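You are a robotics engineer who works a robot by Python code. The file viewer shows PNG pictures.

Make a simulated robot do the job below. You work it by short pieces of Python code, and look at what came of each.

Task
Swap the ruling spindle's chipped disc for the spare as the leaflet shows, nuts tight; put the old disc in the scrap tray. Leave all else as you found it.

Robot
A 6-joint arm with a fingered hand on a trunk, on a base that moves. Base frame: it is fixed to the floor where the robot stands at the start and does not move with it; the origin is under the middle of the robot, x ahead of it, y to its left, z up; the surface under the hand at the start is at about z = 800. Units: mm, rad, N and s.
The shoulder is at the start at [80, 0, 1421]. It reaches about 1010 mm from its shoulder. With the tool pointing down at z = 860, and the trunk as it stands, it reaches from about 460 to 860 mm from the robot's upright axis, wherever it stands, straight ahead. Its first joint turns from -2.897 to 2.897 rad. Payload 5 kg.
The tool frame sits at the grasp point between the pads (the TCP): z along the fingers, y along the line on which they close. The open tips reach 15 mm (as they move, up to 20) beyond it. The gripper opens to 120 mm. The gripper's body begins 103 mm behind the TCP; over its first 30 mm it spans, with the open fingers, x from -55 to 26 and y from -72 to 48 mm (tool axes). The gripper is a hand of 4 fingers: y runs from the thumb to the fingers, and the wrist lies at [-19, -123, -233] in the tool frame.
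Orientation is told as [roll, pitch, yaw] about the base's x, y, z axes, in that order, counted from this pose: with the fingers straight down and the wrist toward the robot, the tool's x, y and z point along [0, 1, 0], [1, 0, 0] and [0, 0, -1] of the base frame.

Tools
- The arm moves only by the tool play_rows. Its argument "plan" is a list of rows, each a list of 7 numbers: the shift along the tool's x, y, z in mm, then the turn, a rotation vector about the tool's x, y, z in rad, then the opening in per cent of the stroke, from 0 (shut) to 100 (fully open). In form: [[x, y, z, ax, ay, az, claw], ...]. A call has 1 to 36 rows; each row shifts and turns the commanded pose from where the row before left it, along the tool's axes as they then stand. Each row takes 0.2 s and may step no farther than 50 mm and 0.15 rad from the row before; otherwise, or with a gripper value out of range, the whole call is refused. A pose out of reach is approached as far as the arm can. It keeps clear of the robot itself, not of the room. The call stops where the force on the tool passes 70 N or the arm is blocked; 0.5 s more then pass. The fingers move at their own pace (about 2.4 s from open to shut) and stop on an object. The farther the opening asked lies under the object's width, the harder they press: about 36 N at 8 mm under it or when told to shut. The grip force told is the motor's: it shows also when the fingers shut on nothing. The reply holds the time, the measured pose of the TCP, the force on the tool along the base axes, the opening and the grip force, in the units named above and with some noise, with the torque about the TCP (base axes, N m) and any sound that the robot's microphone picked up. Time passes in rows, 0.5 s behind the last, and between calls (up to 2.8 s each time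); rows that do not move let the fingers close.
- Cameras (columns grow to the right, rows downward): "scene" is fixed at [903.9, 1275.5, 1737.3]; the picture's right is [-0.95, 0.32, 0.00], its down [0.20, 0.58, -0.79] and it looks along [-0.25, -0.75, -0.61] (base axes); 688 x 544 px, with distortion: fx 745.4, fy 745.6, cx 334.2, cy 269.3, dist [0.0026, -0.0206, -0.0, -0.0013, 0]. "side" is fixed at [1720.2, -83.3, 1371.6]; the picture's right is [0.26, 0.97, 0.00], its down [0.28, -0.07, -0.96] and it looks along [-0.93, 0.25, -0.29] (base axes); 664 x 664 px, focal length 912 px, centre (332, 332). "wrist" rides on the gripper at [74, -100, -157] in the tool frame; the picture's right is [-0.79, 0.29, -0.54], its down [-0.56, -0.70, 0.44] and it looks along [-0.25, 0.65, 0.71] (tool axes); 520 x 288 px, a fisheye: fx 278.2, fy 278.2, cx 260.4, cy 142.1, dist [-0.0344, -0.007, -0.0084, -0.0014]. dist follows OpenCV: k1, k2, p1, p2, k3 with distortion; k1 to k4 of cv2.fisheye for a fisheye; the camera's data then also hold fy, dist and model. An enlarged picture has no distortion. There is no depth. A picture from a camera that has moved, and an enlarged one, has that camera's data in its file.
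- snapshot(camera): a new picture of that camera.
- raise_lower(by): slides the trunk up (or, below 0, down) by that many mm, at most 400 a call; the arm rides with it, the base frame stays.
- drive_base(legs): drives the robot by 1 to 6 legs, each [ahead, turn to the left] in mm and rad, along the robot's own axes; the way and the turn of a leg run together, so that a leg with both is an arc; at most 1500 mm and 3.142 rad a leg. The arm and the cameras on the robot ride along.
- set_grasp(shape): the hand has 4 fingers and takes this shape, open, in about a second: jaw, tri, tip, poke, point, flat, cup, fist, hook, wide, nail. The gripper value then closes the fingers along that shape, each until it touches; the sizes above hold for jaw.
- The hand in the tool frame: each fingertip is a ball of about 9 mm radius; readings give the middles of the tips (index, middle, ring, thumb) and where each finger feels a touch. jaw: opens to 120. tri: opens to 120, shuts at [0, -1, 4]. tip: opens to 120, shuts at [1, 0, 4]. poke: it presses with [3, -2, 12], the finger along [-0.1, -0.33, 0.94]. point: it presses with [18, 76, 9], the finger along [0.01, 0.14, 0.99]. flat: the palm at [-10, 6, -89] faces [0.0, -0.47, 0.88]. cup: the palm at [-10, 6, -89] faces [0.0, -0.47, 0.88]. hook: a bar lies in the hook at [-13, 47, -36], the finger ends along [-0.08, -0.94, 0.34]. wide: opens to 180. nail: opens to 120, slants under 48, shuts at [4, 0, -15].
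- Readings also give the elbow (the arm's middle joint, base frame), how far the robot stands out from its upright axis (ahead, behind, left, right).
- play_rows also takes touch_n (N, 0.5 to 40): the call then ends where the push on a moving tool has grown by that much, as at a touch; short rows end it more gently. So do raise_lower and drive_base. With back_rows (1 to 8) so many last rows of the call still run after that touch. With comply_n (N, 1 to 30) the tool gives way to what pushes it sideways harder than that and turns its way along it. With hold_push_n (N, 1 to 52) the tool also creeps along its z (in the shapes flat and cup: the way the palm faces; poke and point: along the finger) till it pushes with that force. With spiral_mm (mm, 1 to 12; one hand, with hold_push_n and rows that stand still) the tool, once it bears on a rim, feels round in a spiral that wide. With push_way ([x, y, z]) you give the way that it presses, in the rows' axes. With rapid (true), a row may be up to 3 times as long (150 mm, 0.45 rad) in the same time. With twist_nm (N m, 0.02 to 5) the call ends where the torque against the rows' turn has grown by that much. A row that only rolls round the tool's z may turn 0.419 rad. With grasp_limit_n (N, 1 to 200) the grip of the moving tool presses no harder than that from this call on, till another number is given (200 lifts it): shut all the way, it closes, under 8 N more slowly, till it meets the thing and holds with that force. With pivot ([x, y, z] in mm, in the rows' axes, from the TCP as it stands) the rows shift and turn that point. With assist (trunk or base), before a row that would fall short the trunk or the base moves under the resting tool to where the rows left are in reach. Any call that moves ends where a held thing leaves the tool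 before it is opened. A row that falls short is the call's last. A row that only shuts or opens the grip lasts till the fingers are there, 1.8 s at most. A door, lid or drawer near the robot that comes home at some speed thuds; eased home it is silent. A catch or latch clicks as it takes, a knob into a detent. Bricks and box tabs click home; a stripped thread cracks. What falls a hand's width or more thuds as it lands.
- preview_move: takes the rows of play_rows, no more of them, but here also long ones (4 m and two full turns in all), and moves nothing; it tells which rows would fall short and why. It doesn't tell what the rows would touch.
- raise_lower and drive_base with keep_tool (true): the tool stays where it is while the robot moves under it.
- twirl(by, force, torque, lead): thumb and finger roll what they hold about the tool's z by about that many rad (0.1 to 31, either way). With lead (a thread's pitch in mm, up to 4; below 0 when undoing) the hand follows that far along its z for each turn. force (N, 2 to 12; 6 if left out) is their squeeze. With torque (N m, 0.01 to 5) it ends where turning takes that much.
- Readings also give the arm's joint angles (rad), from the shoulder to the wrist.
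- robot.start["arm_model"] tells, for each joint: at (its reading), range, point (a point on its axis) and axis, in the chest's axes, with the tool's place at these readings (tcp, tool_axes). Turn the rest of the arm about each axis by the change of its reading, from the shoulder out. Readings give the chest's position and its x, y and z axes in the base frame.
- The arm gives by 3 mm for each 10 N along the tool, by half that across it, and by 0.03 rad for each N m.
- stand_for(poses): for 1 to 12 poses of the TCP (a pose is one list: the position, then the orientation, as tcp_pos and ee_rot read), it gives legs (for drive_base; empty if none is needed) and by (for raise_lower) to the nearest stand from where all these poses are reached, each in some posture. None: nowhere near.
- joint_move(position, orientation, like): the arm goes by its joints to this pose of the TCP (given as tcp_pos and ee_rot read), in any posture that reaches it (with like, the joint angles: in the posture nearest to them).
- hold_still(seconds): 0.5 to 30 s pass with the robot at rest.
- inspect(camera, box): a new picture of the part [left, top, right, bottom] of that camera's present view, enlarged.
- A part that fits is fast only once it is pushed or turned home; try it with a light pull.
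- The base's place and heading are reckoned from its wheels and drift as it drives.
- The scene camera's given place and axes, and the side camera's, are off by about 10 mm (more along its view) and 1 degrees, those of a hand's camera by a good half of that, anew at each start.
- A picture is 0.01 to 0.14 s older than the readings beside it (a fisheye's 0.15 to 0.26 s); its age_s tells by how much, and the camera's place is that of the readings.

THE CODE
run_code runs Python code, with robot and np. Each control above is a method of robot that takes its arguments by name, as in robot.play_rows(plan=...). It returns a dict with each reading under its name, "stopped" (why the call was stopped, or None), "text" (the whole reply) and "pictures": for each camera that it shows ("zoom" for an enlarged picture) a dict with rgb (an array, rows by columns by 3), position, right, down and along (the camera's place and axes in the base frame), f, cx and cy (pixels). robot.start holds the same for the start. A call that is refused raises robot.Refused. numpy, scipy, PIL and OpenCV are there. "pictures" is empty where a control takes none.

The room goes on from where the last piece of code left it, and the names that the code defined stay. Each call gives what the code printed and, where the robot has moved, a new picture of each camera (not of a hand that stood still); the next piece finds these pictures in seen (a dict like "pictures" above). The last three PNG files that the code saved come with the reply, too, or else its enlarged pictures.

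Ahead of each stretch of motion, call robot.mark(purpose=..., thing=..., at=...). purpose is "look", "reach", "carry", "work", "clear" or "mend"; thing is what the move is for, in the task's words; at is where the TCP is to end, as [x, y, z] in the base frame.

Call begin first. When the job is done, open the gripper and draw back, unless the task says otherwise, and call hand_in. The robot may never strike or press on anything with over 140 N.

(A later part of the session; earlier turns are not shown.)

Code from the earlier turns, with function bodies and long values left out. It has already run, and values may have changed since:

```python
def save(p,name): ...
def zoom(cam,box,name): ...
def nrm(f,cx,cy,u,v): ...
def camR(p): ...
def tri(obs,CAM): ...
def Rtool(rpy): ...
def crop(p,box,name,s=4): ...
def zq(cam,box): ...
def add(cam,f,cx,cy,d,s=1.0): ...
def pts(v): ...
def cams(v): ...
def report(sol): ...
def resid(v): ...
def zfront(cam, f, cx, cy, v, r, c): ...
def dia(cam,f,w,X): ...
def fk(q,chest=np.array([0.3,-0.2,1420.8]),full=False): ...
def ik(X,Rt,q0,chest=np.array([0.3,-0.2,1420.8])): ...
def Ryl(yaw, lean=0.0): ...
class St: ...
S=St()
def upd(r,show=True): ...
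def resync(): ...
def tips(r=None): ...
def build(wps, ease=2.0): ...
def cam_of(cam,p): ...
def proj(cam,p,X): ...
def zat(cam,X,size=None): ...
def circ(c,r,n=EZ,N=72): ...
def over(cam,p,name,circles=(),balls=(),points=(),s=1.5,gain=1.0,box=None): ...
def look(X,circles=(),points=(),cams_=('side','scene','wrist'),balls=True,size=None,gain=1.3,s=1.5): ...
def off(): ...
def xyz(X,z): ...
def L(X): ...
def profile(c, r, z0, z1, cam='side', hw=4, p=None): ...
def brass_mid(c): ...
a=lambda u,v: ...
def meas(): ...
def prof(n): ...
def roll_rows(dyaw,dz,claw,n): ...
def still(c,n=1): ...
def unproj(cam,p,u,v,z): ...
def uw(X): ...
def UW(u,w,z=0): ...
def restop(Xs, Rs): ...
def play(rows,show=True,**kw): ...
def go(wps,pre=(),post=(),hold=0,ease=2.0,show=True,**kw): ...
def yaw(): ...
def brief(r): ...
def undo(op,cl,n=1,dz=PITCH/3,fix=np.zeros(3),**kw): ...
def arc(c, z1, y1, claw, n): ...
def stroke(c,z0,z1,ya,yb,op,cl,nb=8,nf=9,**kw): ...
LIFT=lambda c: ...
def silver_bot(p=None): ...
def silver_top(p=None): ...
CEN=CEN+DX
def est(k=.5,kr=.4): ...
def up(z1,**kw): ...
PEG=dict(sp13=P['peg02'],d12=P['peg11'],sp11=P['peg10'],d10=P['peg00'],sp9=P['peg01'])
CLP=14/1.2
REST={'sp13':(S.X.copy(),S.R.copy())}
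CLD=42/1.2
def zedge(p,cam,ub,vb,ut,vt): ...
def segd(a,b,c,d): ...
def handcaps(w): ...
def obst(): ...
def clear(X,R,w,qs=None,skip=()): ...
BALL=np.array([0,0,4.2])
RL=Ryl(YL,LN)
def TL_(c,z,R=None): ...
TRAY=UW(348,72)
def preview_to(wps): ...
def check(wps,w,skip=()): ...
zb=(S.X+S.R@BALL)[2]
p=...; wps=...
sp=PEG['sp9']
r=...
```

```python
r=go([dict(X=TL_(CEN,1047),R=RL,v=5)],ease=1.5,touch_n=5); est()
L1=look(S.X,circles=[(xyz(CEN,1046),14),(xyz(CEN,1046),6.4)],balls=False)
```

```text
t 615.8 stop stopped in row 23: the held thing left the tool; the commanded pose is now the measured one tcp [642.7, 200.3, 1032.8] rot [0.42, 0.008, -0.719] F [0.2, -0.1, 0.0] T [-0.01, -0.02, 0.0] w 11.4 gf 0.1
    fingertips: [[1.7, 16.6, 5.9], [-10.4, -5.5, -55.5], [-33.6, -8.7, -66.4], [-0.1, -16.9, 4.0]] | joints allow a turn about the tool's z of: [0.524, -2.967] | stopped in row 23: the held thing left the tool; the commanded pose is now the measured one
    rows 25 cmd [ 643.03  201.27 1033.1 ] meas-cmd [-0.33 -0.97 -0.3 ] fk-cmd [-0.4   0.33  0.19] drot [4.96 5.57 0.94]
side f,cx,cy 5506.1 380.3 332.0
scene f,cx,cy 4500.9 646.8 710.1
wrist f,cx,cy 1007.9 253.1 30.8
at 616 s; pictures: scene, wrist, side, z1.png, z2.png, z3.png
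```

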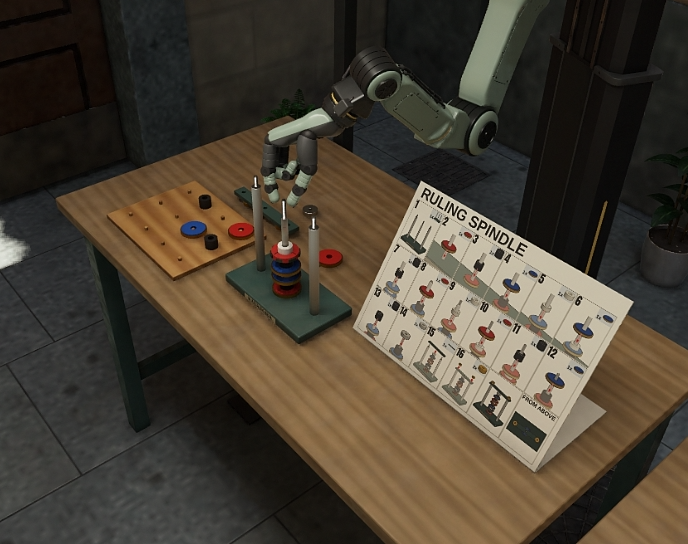

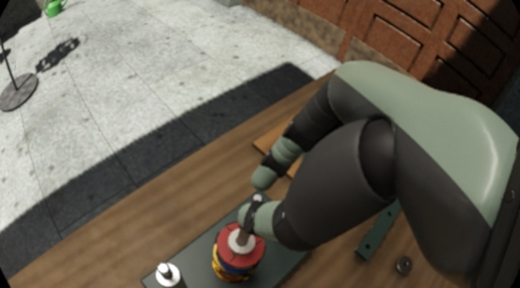

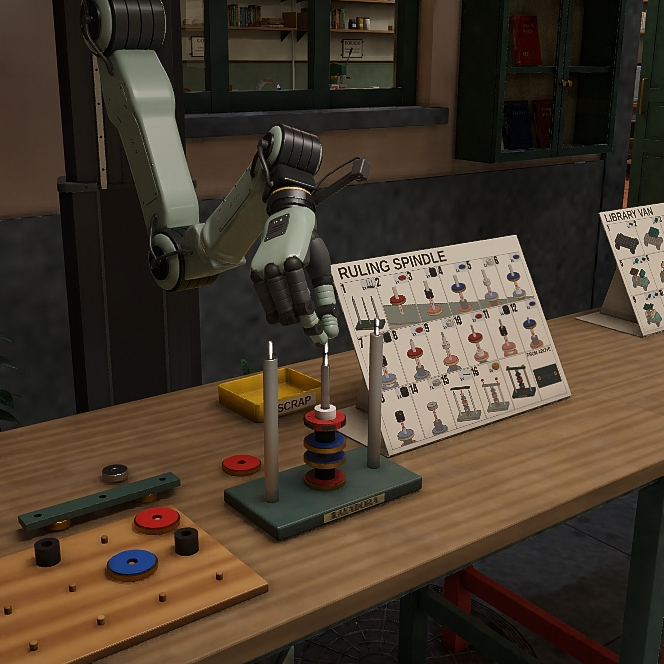

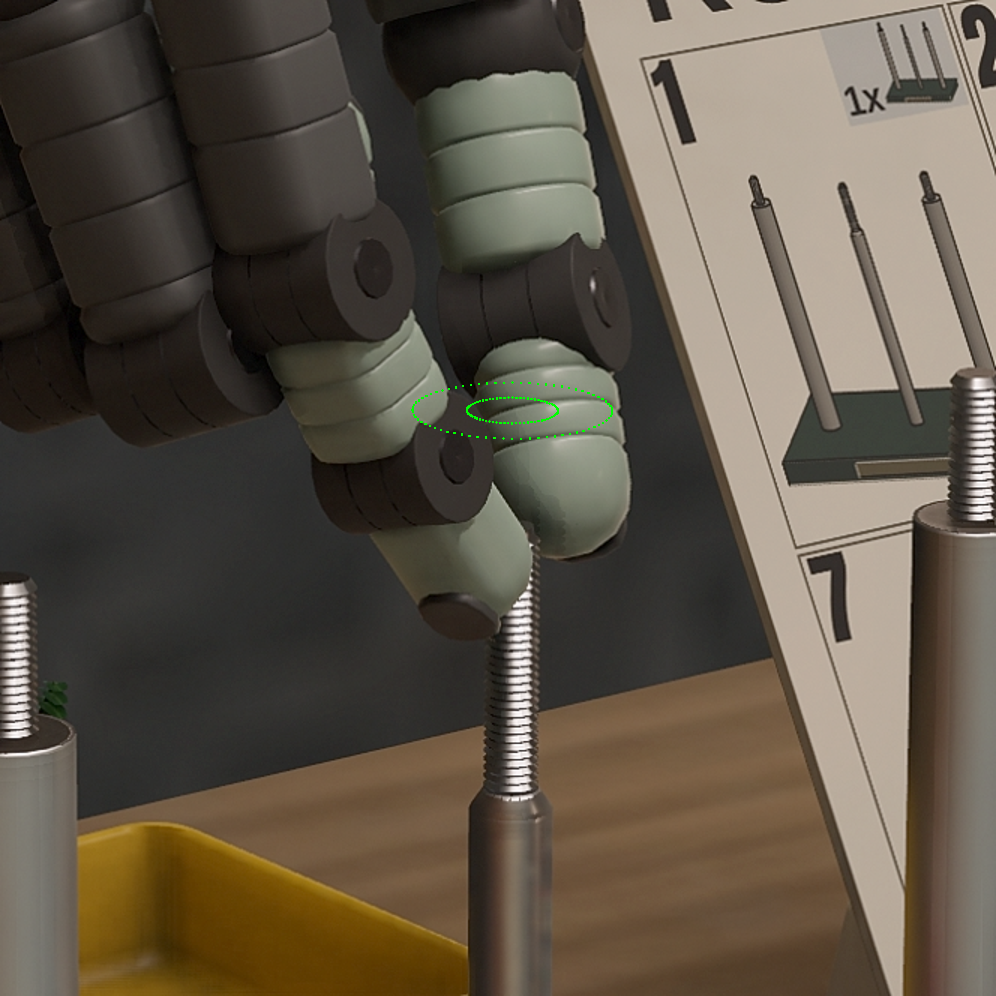

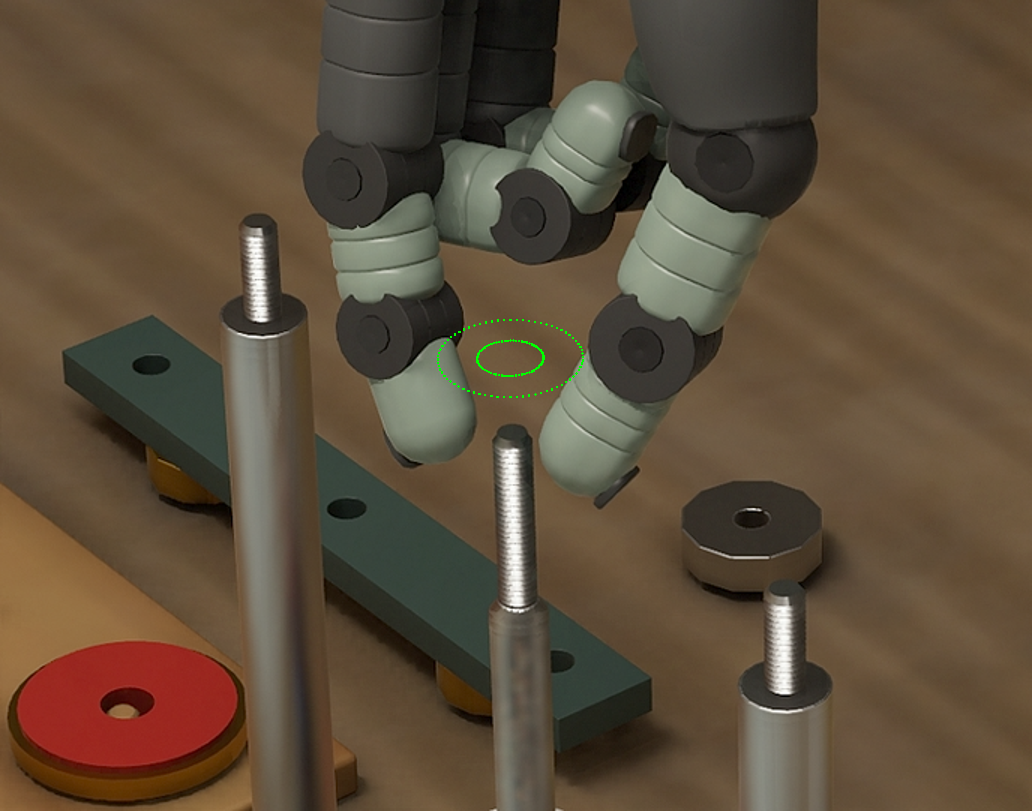

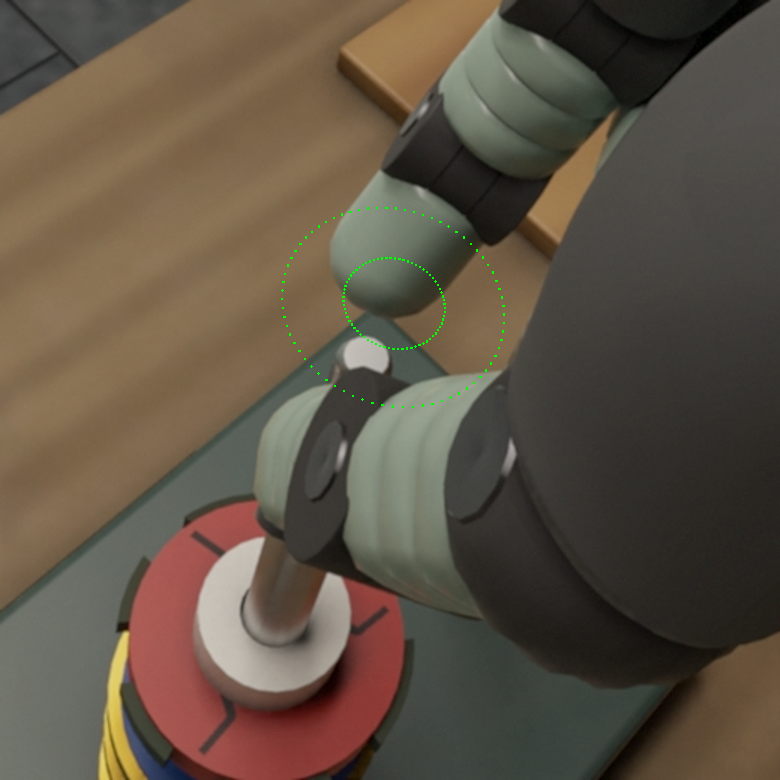

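```python
YT=RL[:,1]
robot.mark(purpose='mend',thing='white spacer',at=L(TL_(CEN,929)))
r=go([dict(X=TL_(CEN,1000),R=RL,w=28,v=22,b=0),dict(X=TL_(CEN+.5*YT,936),v=22)]); est()
r=go([dict(X=TL_(CEN+.5*YT,926),v=2)],ease=0,touch_n=2)
print('ball z',(S.X+S.R@BALL)[2])
L1=look(xyz(CEN,935),circles=[(xyz(CEN,929.5),14)],cams_=('side','scene'))
```

```text
t 617.4 stop None tcp [643.4, 199.6, 939.9] rot [0.415, 0.009, -0.718] F [0.6, 0.0, 0.4] T [-0.01, 0.0, -0.02] w 27.6 gf 0.0
    fingertips: [[0.0, 22.8, 5.0], [-10.4, -5.5, -55.5], [-33.5, -8.4, -64.6], [0.1, -23.8, 2.4]] | joints allow a turn about the tool's z of: [1.047, -3.316]
    rows 7 cmd [643.45 200.85 939.83] meas-cmd [-0.05 -1.25  0.07] fk-cmd [-0.11  0.66 -0.66] drot [ 2.17 10.07  2.02]
t 619.0 stop stopped in row 5: the force on the tool changed by as much as was asked; the commanded pose now lies on the row's line, as far along as the tool got tcp [644.1, 200.2, 934.2] rot [0.419, 0.007, -0.716] F [0.3, -0.2, 0.7] T [-0.01, 0.02, 0.05] w 28.6 gf 0.1
    fingertips: [[0.0, 22.8, 5.0], [-10.4, -5.5, -55.5], [-33.5, -8.4, -64.6], [0.1, -23.8, 2.4]] | touch: [-, -, -, [-6.3, -25.7, 14.0]] | joints allow a turn about the tool's z of: [1.047, -3.316] | stopped in row 5: the force on the tool changed by as much as was asked; the commanded pose now lies on the row's line, as far along as the tool got
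    rows 5 cmd [643.44 200.8  933.18] meas-cmd [ 0.66 -0.6   1.02] fk-cmd [-0.59  0.3  -1.04] drot [2.99 1.9  3.19]
ball z 929.3462385902398
side f,cx,cy 5506.1 374.3 -102.6
scene f,cx,cy 4500.9 640.8 432.5
at 619 s; pictures: scene, wrist, side, z1.png, z2.png
```

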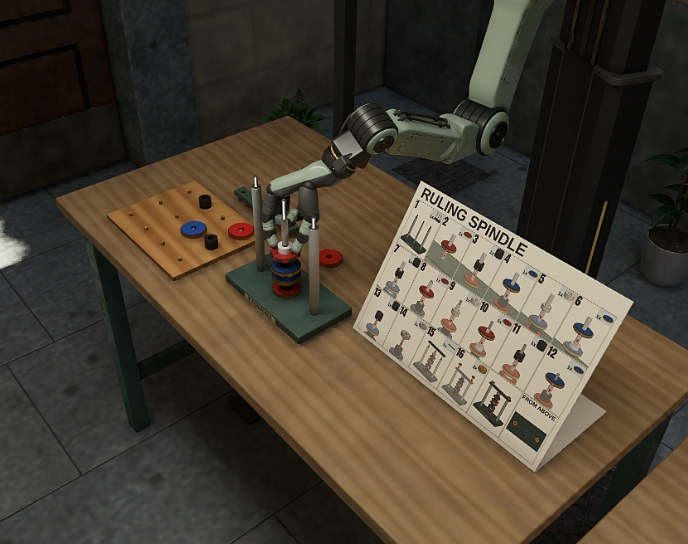

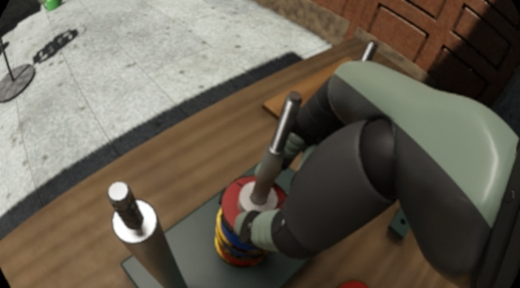

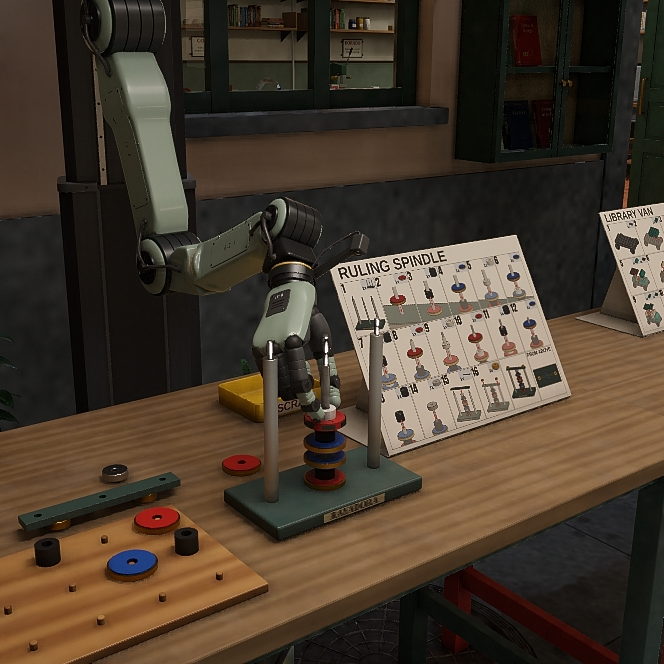

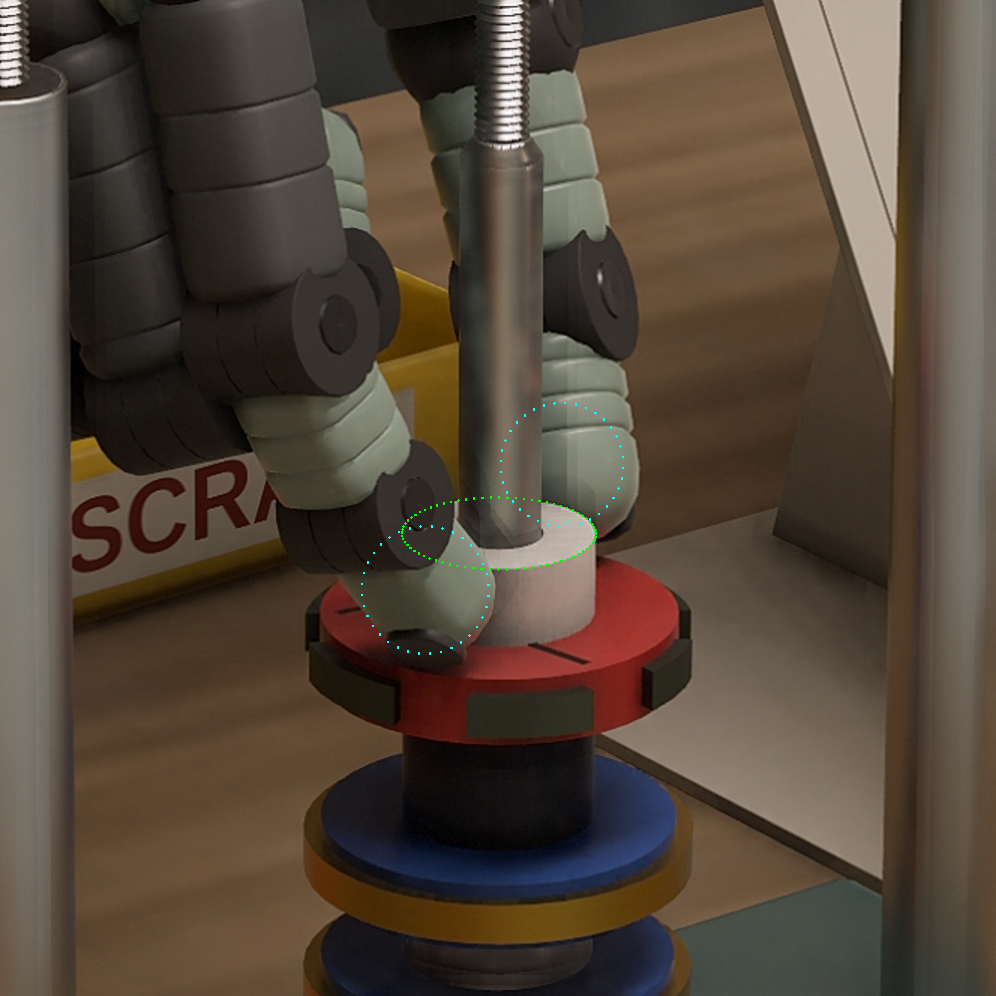

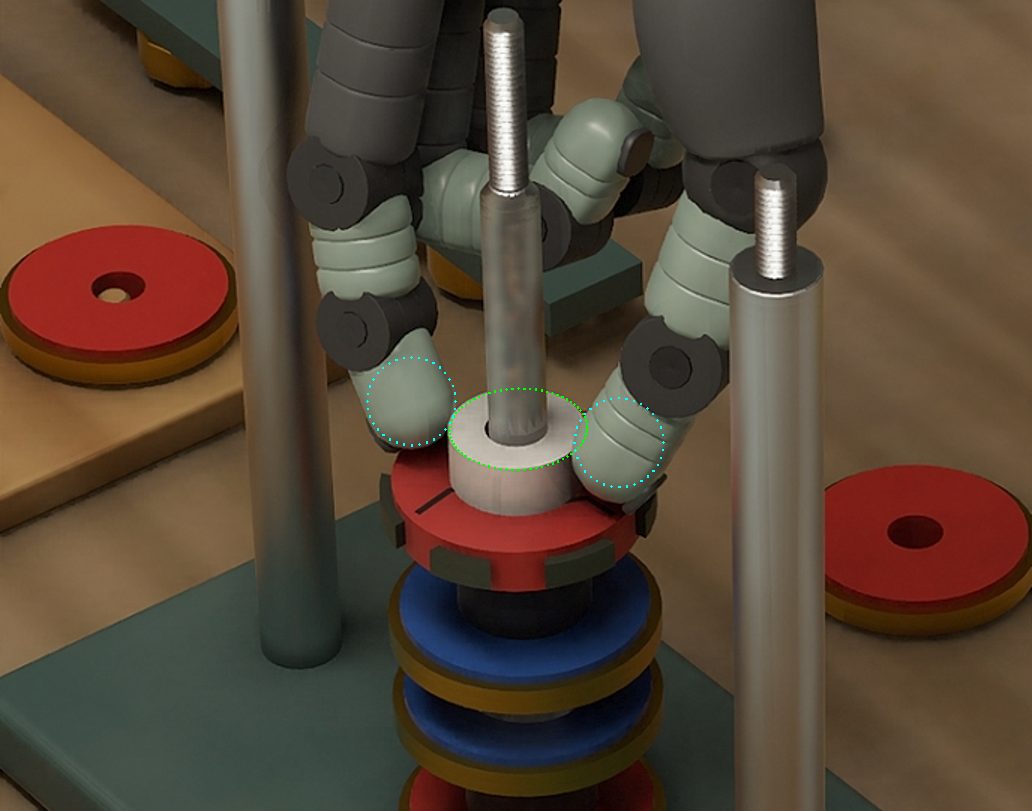

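```python
r=play(still(CLP,2),grasp_limit_n=5)
robot.mark(purpose='carry',thing='white spacer',at=L(TL_(PEG['sp9'],824)))
r=go([dict(X=TL_(CEN,1005),R=RL,v=5)],ease=1.5,touch_n=5); est()
L1=look(S.X,circles=[(xyz(CEN,1005),14),(xyz(CEN,1005),6.4)],cams_=('side','scene'))
```

```text
t 619.9 stop None tcp [644.0, 200.3, 934.2] rot [0.419, 0.007, -0.716] F [0.2, 0.6, 1.0] T [-0.01, 0.03, 0.03] w 24.3 gf 4.2
    mean force: [-0.52, 0.32, 1.38] | fingertips: [[0.8, 18.6, 4.5], [-11.2, -4.0, -58.9], [-33.0, -7.1, -68.8], [0.4, -21.0, 2.7]] | touch: [[1.7, 13.1, 4.4], -, -, [-0.7, -15.3, 6.1]] | joints allow a turn about the tool's z of: [1.047, -3.316]
    rows 2 cmd [643.44 200.8  933.18] meas-cmd [ 0.56 -0.5   1.02] fk-cmd [-0.99  1.47 -1.11] drot [2.99 1.9  3.19]
t 623.6 stop None tcp [643.9, 200.6, 1009.9] rot [0.422, -0.001, -0.72] F [-0.4, 0.3, 0.0] T [0.04, 0.03, -0.01] w 21.6 gf 3.2
    fingertips: [[2.0, 19.6, 4.3], [-11.3, -4.0, -63.5], [-32.6, -8.1, -72.9], [0.3, -20.1, 3.8]] | touch: [[1.9, 12.0, 4.5], -, -, [0.2, -13.1, 4.2]] | joints allow a turn about the tool's z of: [0.698, -2.967]
    rows 17 cmd [ 643.08  201.18 1008.83] meas-cmd [ 0.82 -0.58  1.07] fk-cmd [-0.43 -0.13 -0.19] drot [ 0.84 -2.07  0.  ]
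side f,cx,cy 5506.1 380.3 223.3
scene f,cx,cy 4500.9 646.8 637.4
at 624 s; pictures: scene, wrist, side, z1.png, z2.png
```

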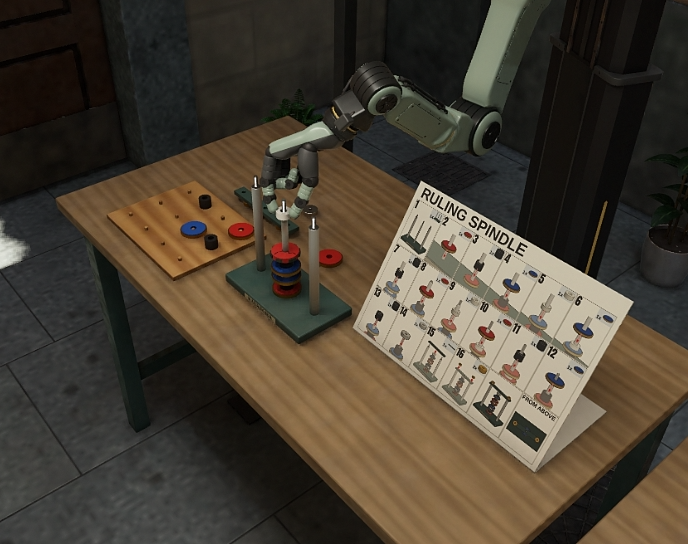

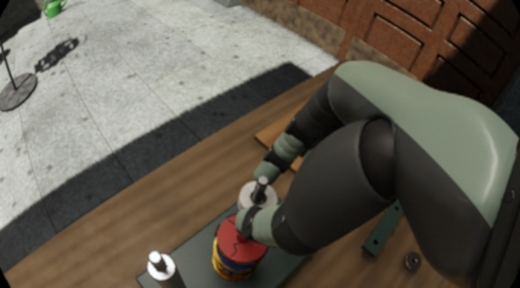

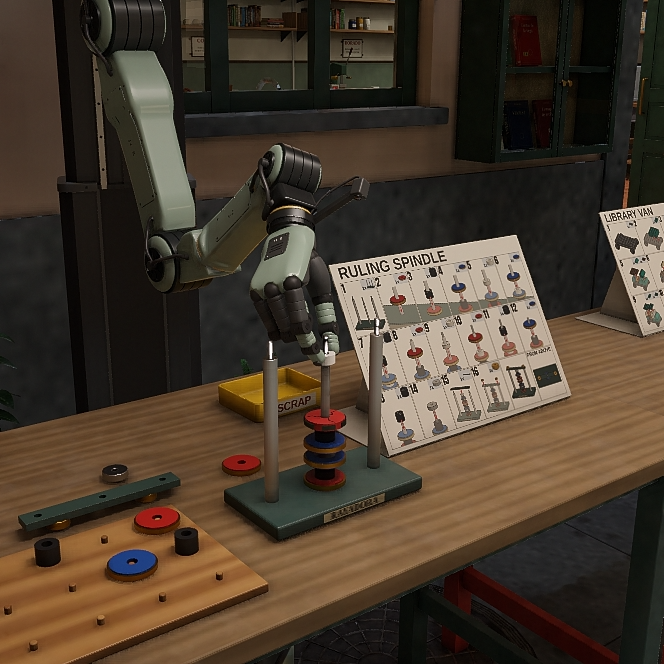

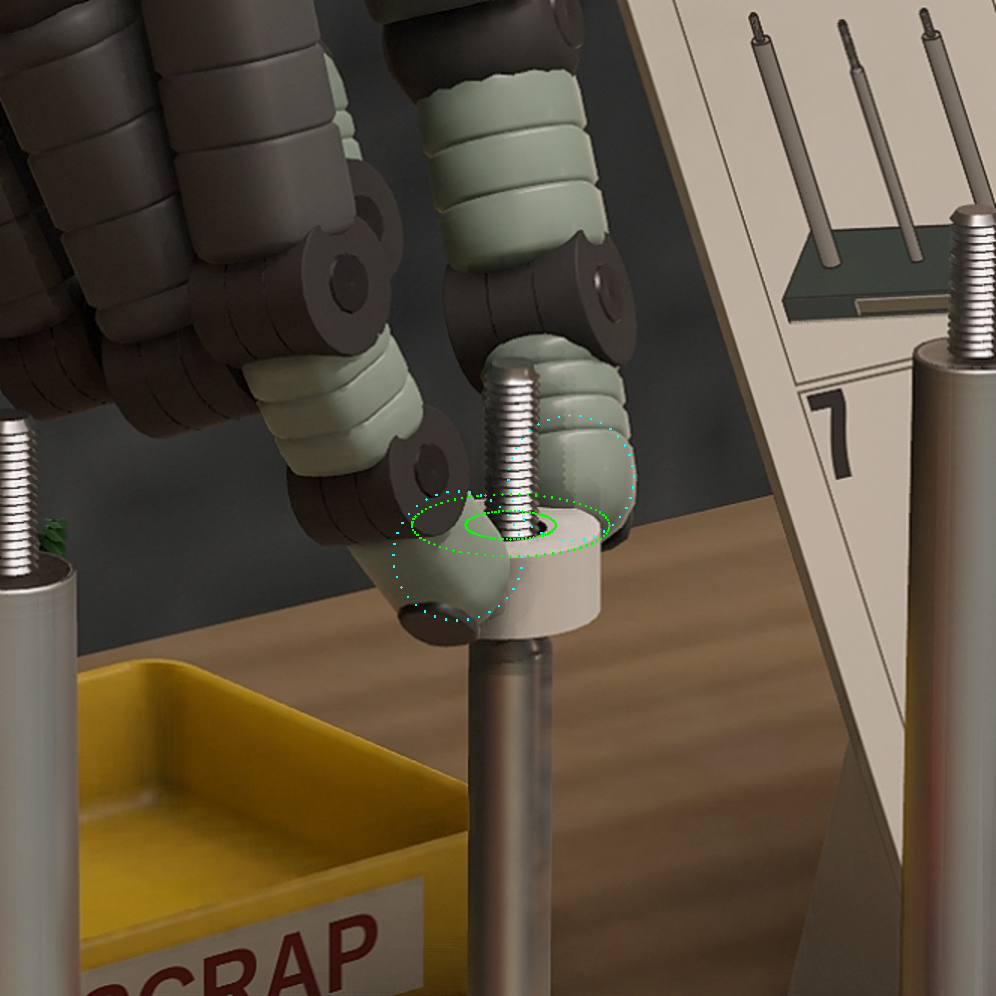

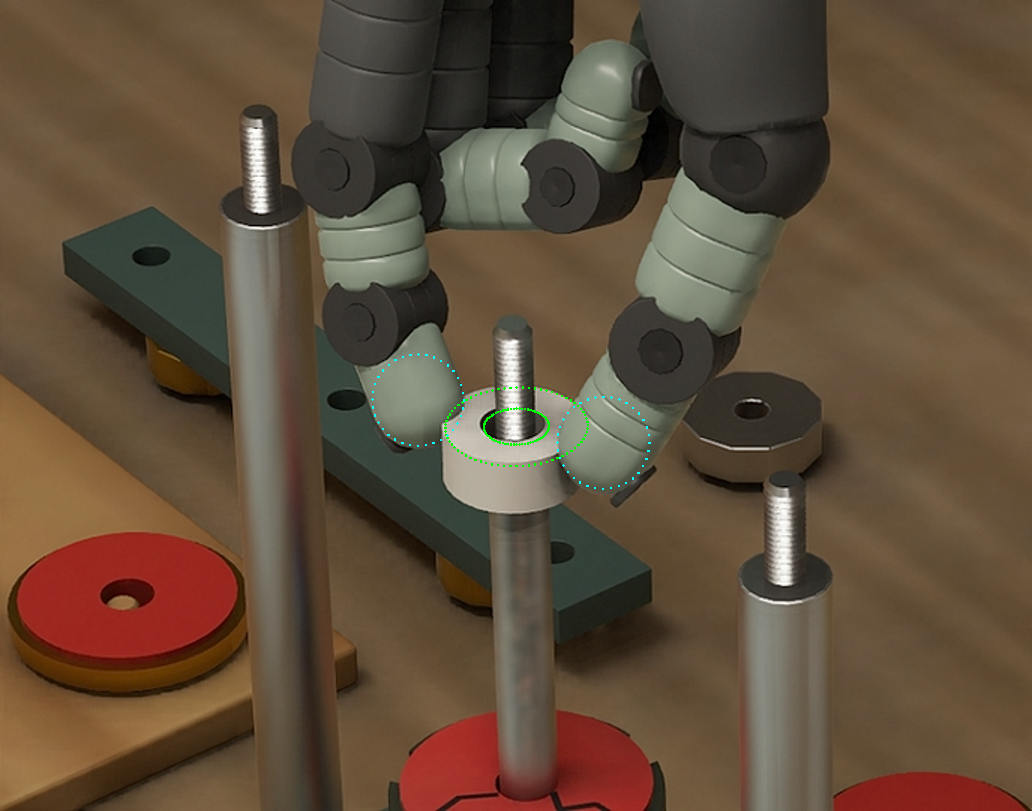

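```python
sp=PEG['sp9']; tg=sp-np.array([.3,-.8,0])
wps=[dict(X=TL_(CEN,1048),b=0,v=12),dict(X=TL_(CEN,1068),b=12,v=14),dict(X=TL_(UW(630,-270),1068),b=60,v=32),dict(X=TL_(tg,895),b=50,v=32),dict(X=TL_(tg,835),v=22)]
check(wps,26); r=go(wps); est()
p=zat('side',xyz(sp,825)); over('side',p,'z1.png',[(xyz(sp,835),6.4)],gain=1.3,s=1)
if not r['stopped']:
    r=go([dict(X=TL_(tg,819),v=4)],ease=0,touch_n=1.5)
    REST['sp9']=(S.X.copy(),S.R.copy()); zb=(S.X+S.R@BALL)[2]; print('ball z',zb)
    L1=look(xyz(sp,825),circles=[(xyz(sp,824.5),14)],cams_=('side','scene'))
```

```text
check: rows 23 ik 0.0 min (('thumb', 'thread'), 8.3) row 0
t 628.6 stop None tcp [712.1, -89.1, 838.6] rot [0.422, 0.001, -0.719] F [0.0, -0.9, -0.5] T [0.01, 0.04, -0.01] w 22.5 gf 3.2
    fingertips: [[2.0, 18.7, 5.0], [-10.8, -3.7, -63.6], [-32.1, -7.1, -73.1], [0.0, -20.5, 3.2]] | touch: [[1.6, 12.9, 5.7], -, -, [0.1, -14.2, 4.4]] | joints allow a turn about the tool's z of: [1.92, -1.92]
    rows 23 cmd [710.75 -88.09 838.83] meas-cmd [ 1.35 -1.01 -0.23] fk-cmd [ 0.36 -0.27 -0.29] drot [1.83 0.26 1.  ]
t 630.0 stop stopped in row 4: the force on the tool changed by as much as was asked; the commanded pose now lies on the row's line, as far along as the tool got tcp [710.4, -89.3, 827.9] rot [0.422, 0.001, -0.719] F [0.5, 0.0, -0.4] T [0.02, 0.01, 0.03] w 23.0 gf 2.9
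    fingertips: [[2.0, 18.7, 5.0], [-10.8, -3.7, -63.6], [-32.1, -7.1, -73.1], [1.2, -20.5, 2.9]] | touch: [[1.0, 13.6, 5.2], -, -, [-0.1, -14.2, 3.8]] | joints allow a turn about the tool's z of: [1.92, -1.92] | stopped in row 4: the force on the tool changed by as much as was asked; the commanded pose now lies on the row's line, as far along as the tool got
    rows 4 cmd [710.88 -88.19 827.79] meas-cmd [-0.48 -1.11  0.11] fk-cmd [-0.49  0.47 -0.18] drot [1.1  0.16 0.6 ]
ball z 823.9614230319686
side f,cx,cy 5506.1 1708.3 -875.3
scene f,cx,cy 4504.2 1015.3 601.6
at 630 s; pictures: scene, wrist, side, z1.png, z2.png
```

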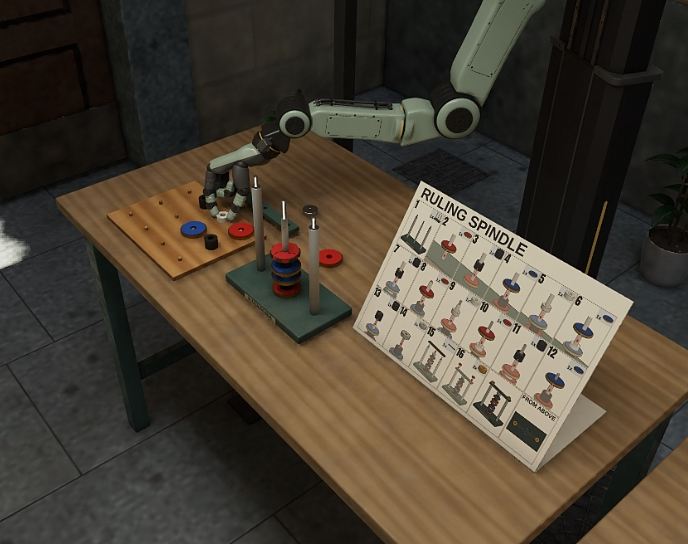

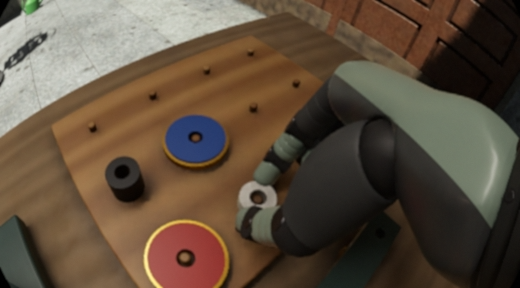

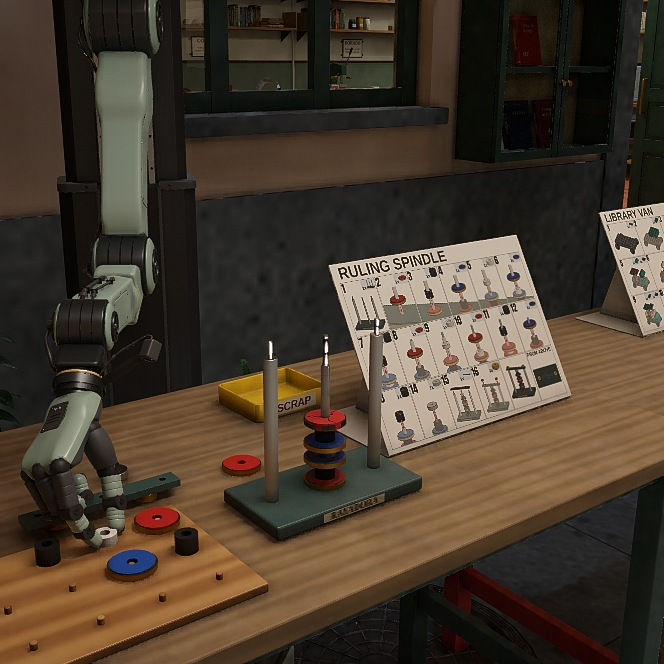

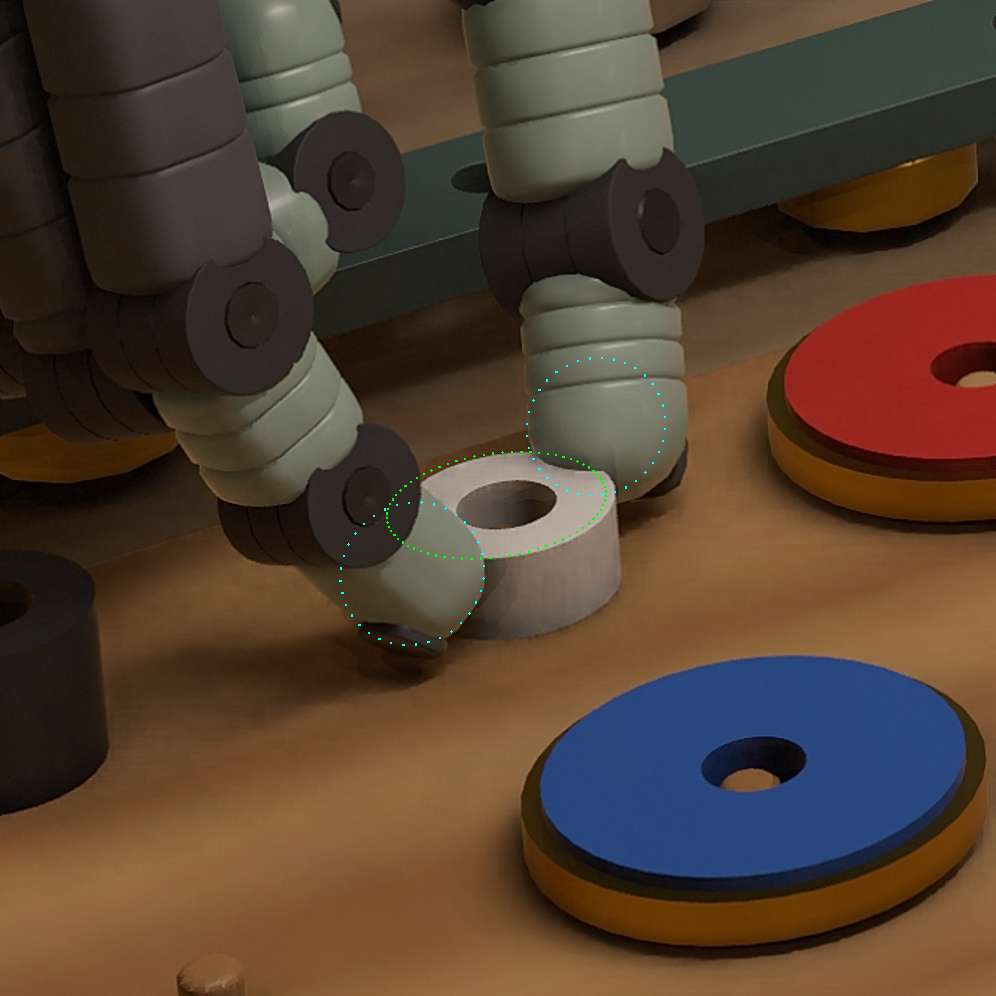

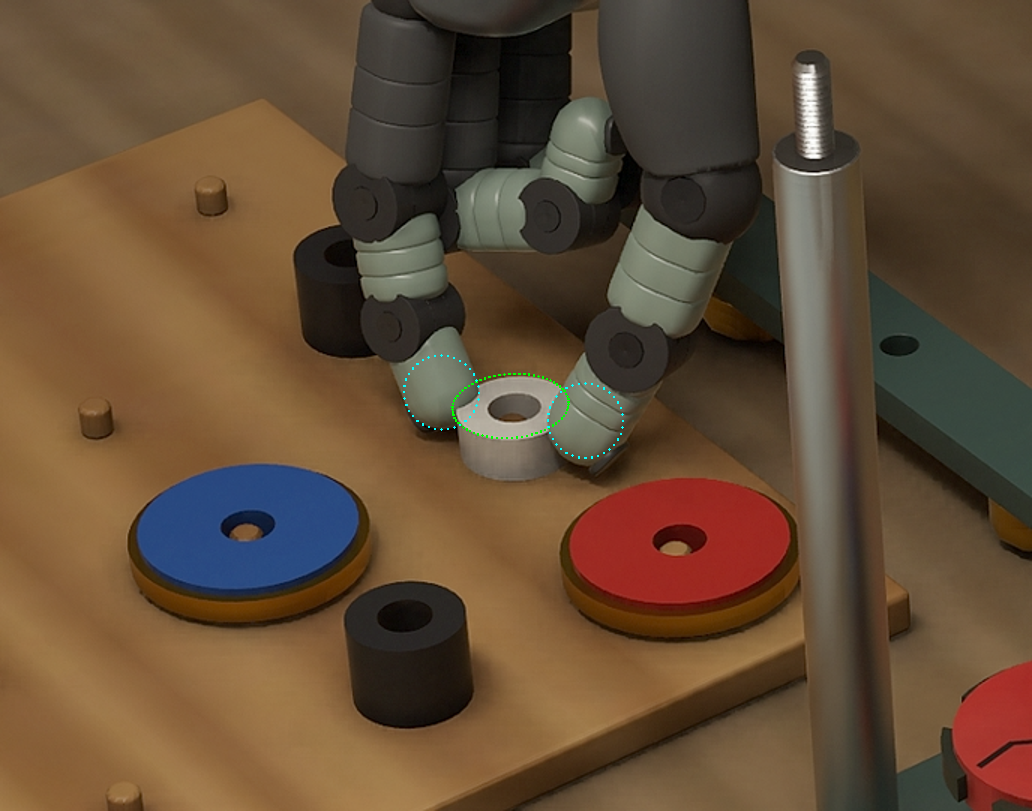

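```python
robot.mark(purpose='clear',thing='white spacer',at=L(TL_(sp,870)))
r=play(still(35/1.2),show=False)
robot.mark(purpose='reach',thing='chipped disc',at=L(TL_(CEN,915)))
wps=[dict(X=xyz(S.X,885),b=30,v=25),dict(X=TL_(UW(630,-280),1080),b=80,w=52),dict(X=TL_(CEN,1078),b=30,w=68),dict(X=TL_(CEN,915),v=22)]
check(wps,68); r=go(wps); est()
p=zat('scene',xyz(CEN,940)); over('scene',p,'z3.png',[(xyz(CEN,916.7),26)],tips()[[0,3]],gain=1.3)
if not r['stopped'] and np.linalg.norm(r['contact_force'])<2.5:
    r=go([dict(X=TL_(CEN,915),R=RL)],ease=0,post=still(CLD,2),grasp_limit_n=9); est(.3)
    robot.mark(purpose='carry',thing='chipped disc',at=L(xyz(TRAY,819)))
    r=up(TL_(CEN,1042)[2]); est()
    L1=look(xyz(CEN,1035),circles=[(xyz(CEN,1043.7),26),(xyz(CEN,1043.7),6.4)],balls=False,cams_=('side','scene'))
```

```text
check: rows 24 ik 0.0 min (('mid', 'shaft'), 12.8) row 21
t 636.6 stop None tcp [642.5, 201.8, 918.7] rot [0.422, -0.001, -0.717] F [0.4, -0.5, -0.9] T [0.0, -0.03, 0.01] w 67.3 gf 0.1
    fingertips: [[0.3, 43.4, 4.6], [-10.6, -3.0, -56.0], [-33.2, -9.6, -64.7], [0.5, -43.6, 3.4]] | joints allow a turn about the tool's z of: [1.222, -3.491]
    rows 24 cmd [643.08 201.18 918.83] meas-cmd [-0.58  0.62 -0.13] fk-cmd [-0.21  0.97  0.35] drot [-0.22 -1.35  2.6 ]
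t 638.3 stop None tcp [642.5, 201.8, 919.1] rot [0.422, 0.001, -0.719] F [-0.1, -0.8, 0.1] T [0.02, 0.0, -0.01] w 50.6 gf 9.2
    mean force: [-0.73, 0.05, 0.23] | fingertips: [[0.7, 34.6, 5.7], [-11.4, -3.8, -65.9], [-33.0, -7.9, -73.2], [0.2, -36.1, 3.1]] | touch: [[0.9, 29.0, 5.1], -, -, [-0.8, -28.1, 2.7]] | joints allow a turn about the tool's z of: [1.222, -3.491]
    rows 3 cmd [643.08 201.18 918.83] meas-cmd [-0.58  0.62  0.27] fk-cmd [-0.42  0.88  0.26] drot [ 2.16 -0.57  1.  ]
t 644.0 stop None tcp [643.3, 200.3, 1045.6] rot [0.422, 0.0, -0.718] F [0.1, -0.7, -0.6] T [-0.01, 0.0, 0.02] w 51.1 gf 8.8
    fingertips: [[0.7, 34.6, 5.7], [-11.0, -3.1, -68.9], [-33.1, -5.0, -77.7], [0.2, -36.1, 3.1]] | touch: [[0.9, 29.6, 5.0], -, -, [-0.8, -28.4, 2.6]] | joints allow a turn about the tool's z of: [0.524, -2.793]
    rows 27 cmd [ 642.93  201.41 1045.83] meas-cmd [ 0.37 -1.11 -0.23] fk-cmd [-0.42 -0.28 -1.7 ] drot [ 0.64 -1.09  1.6 ]
side f,cx,cy 5506.1 368.2 338.0
scene f,cx,cy 4500.9 646.8 710.1
at 644 s; pictures: scene, wrist, side, z3.png, z1.png, z2.png
```

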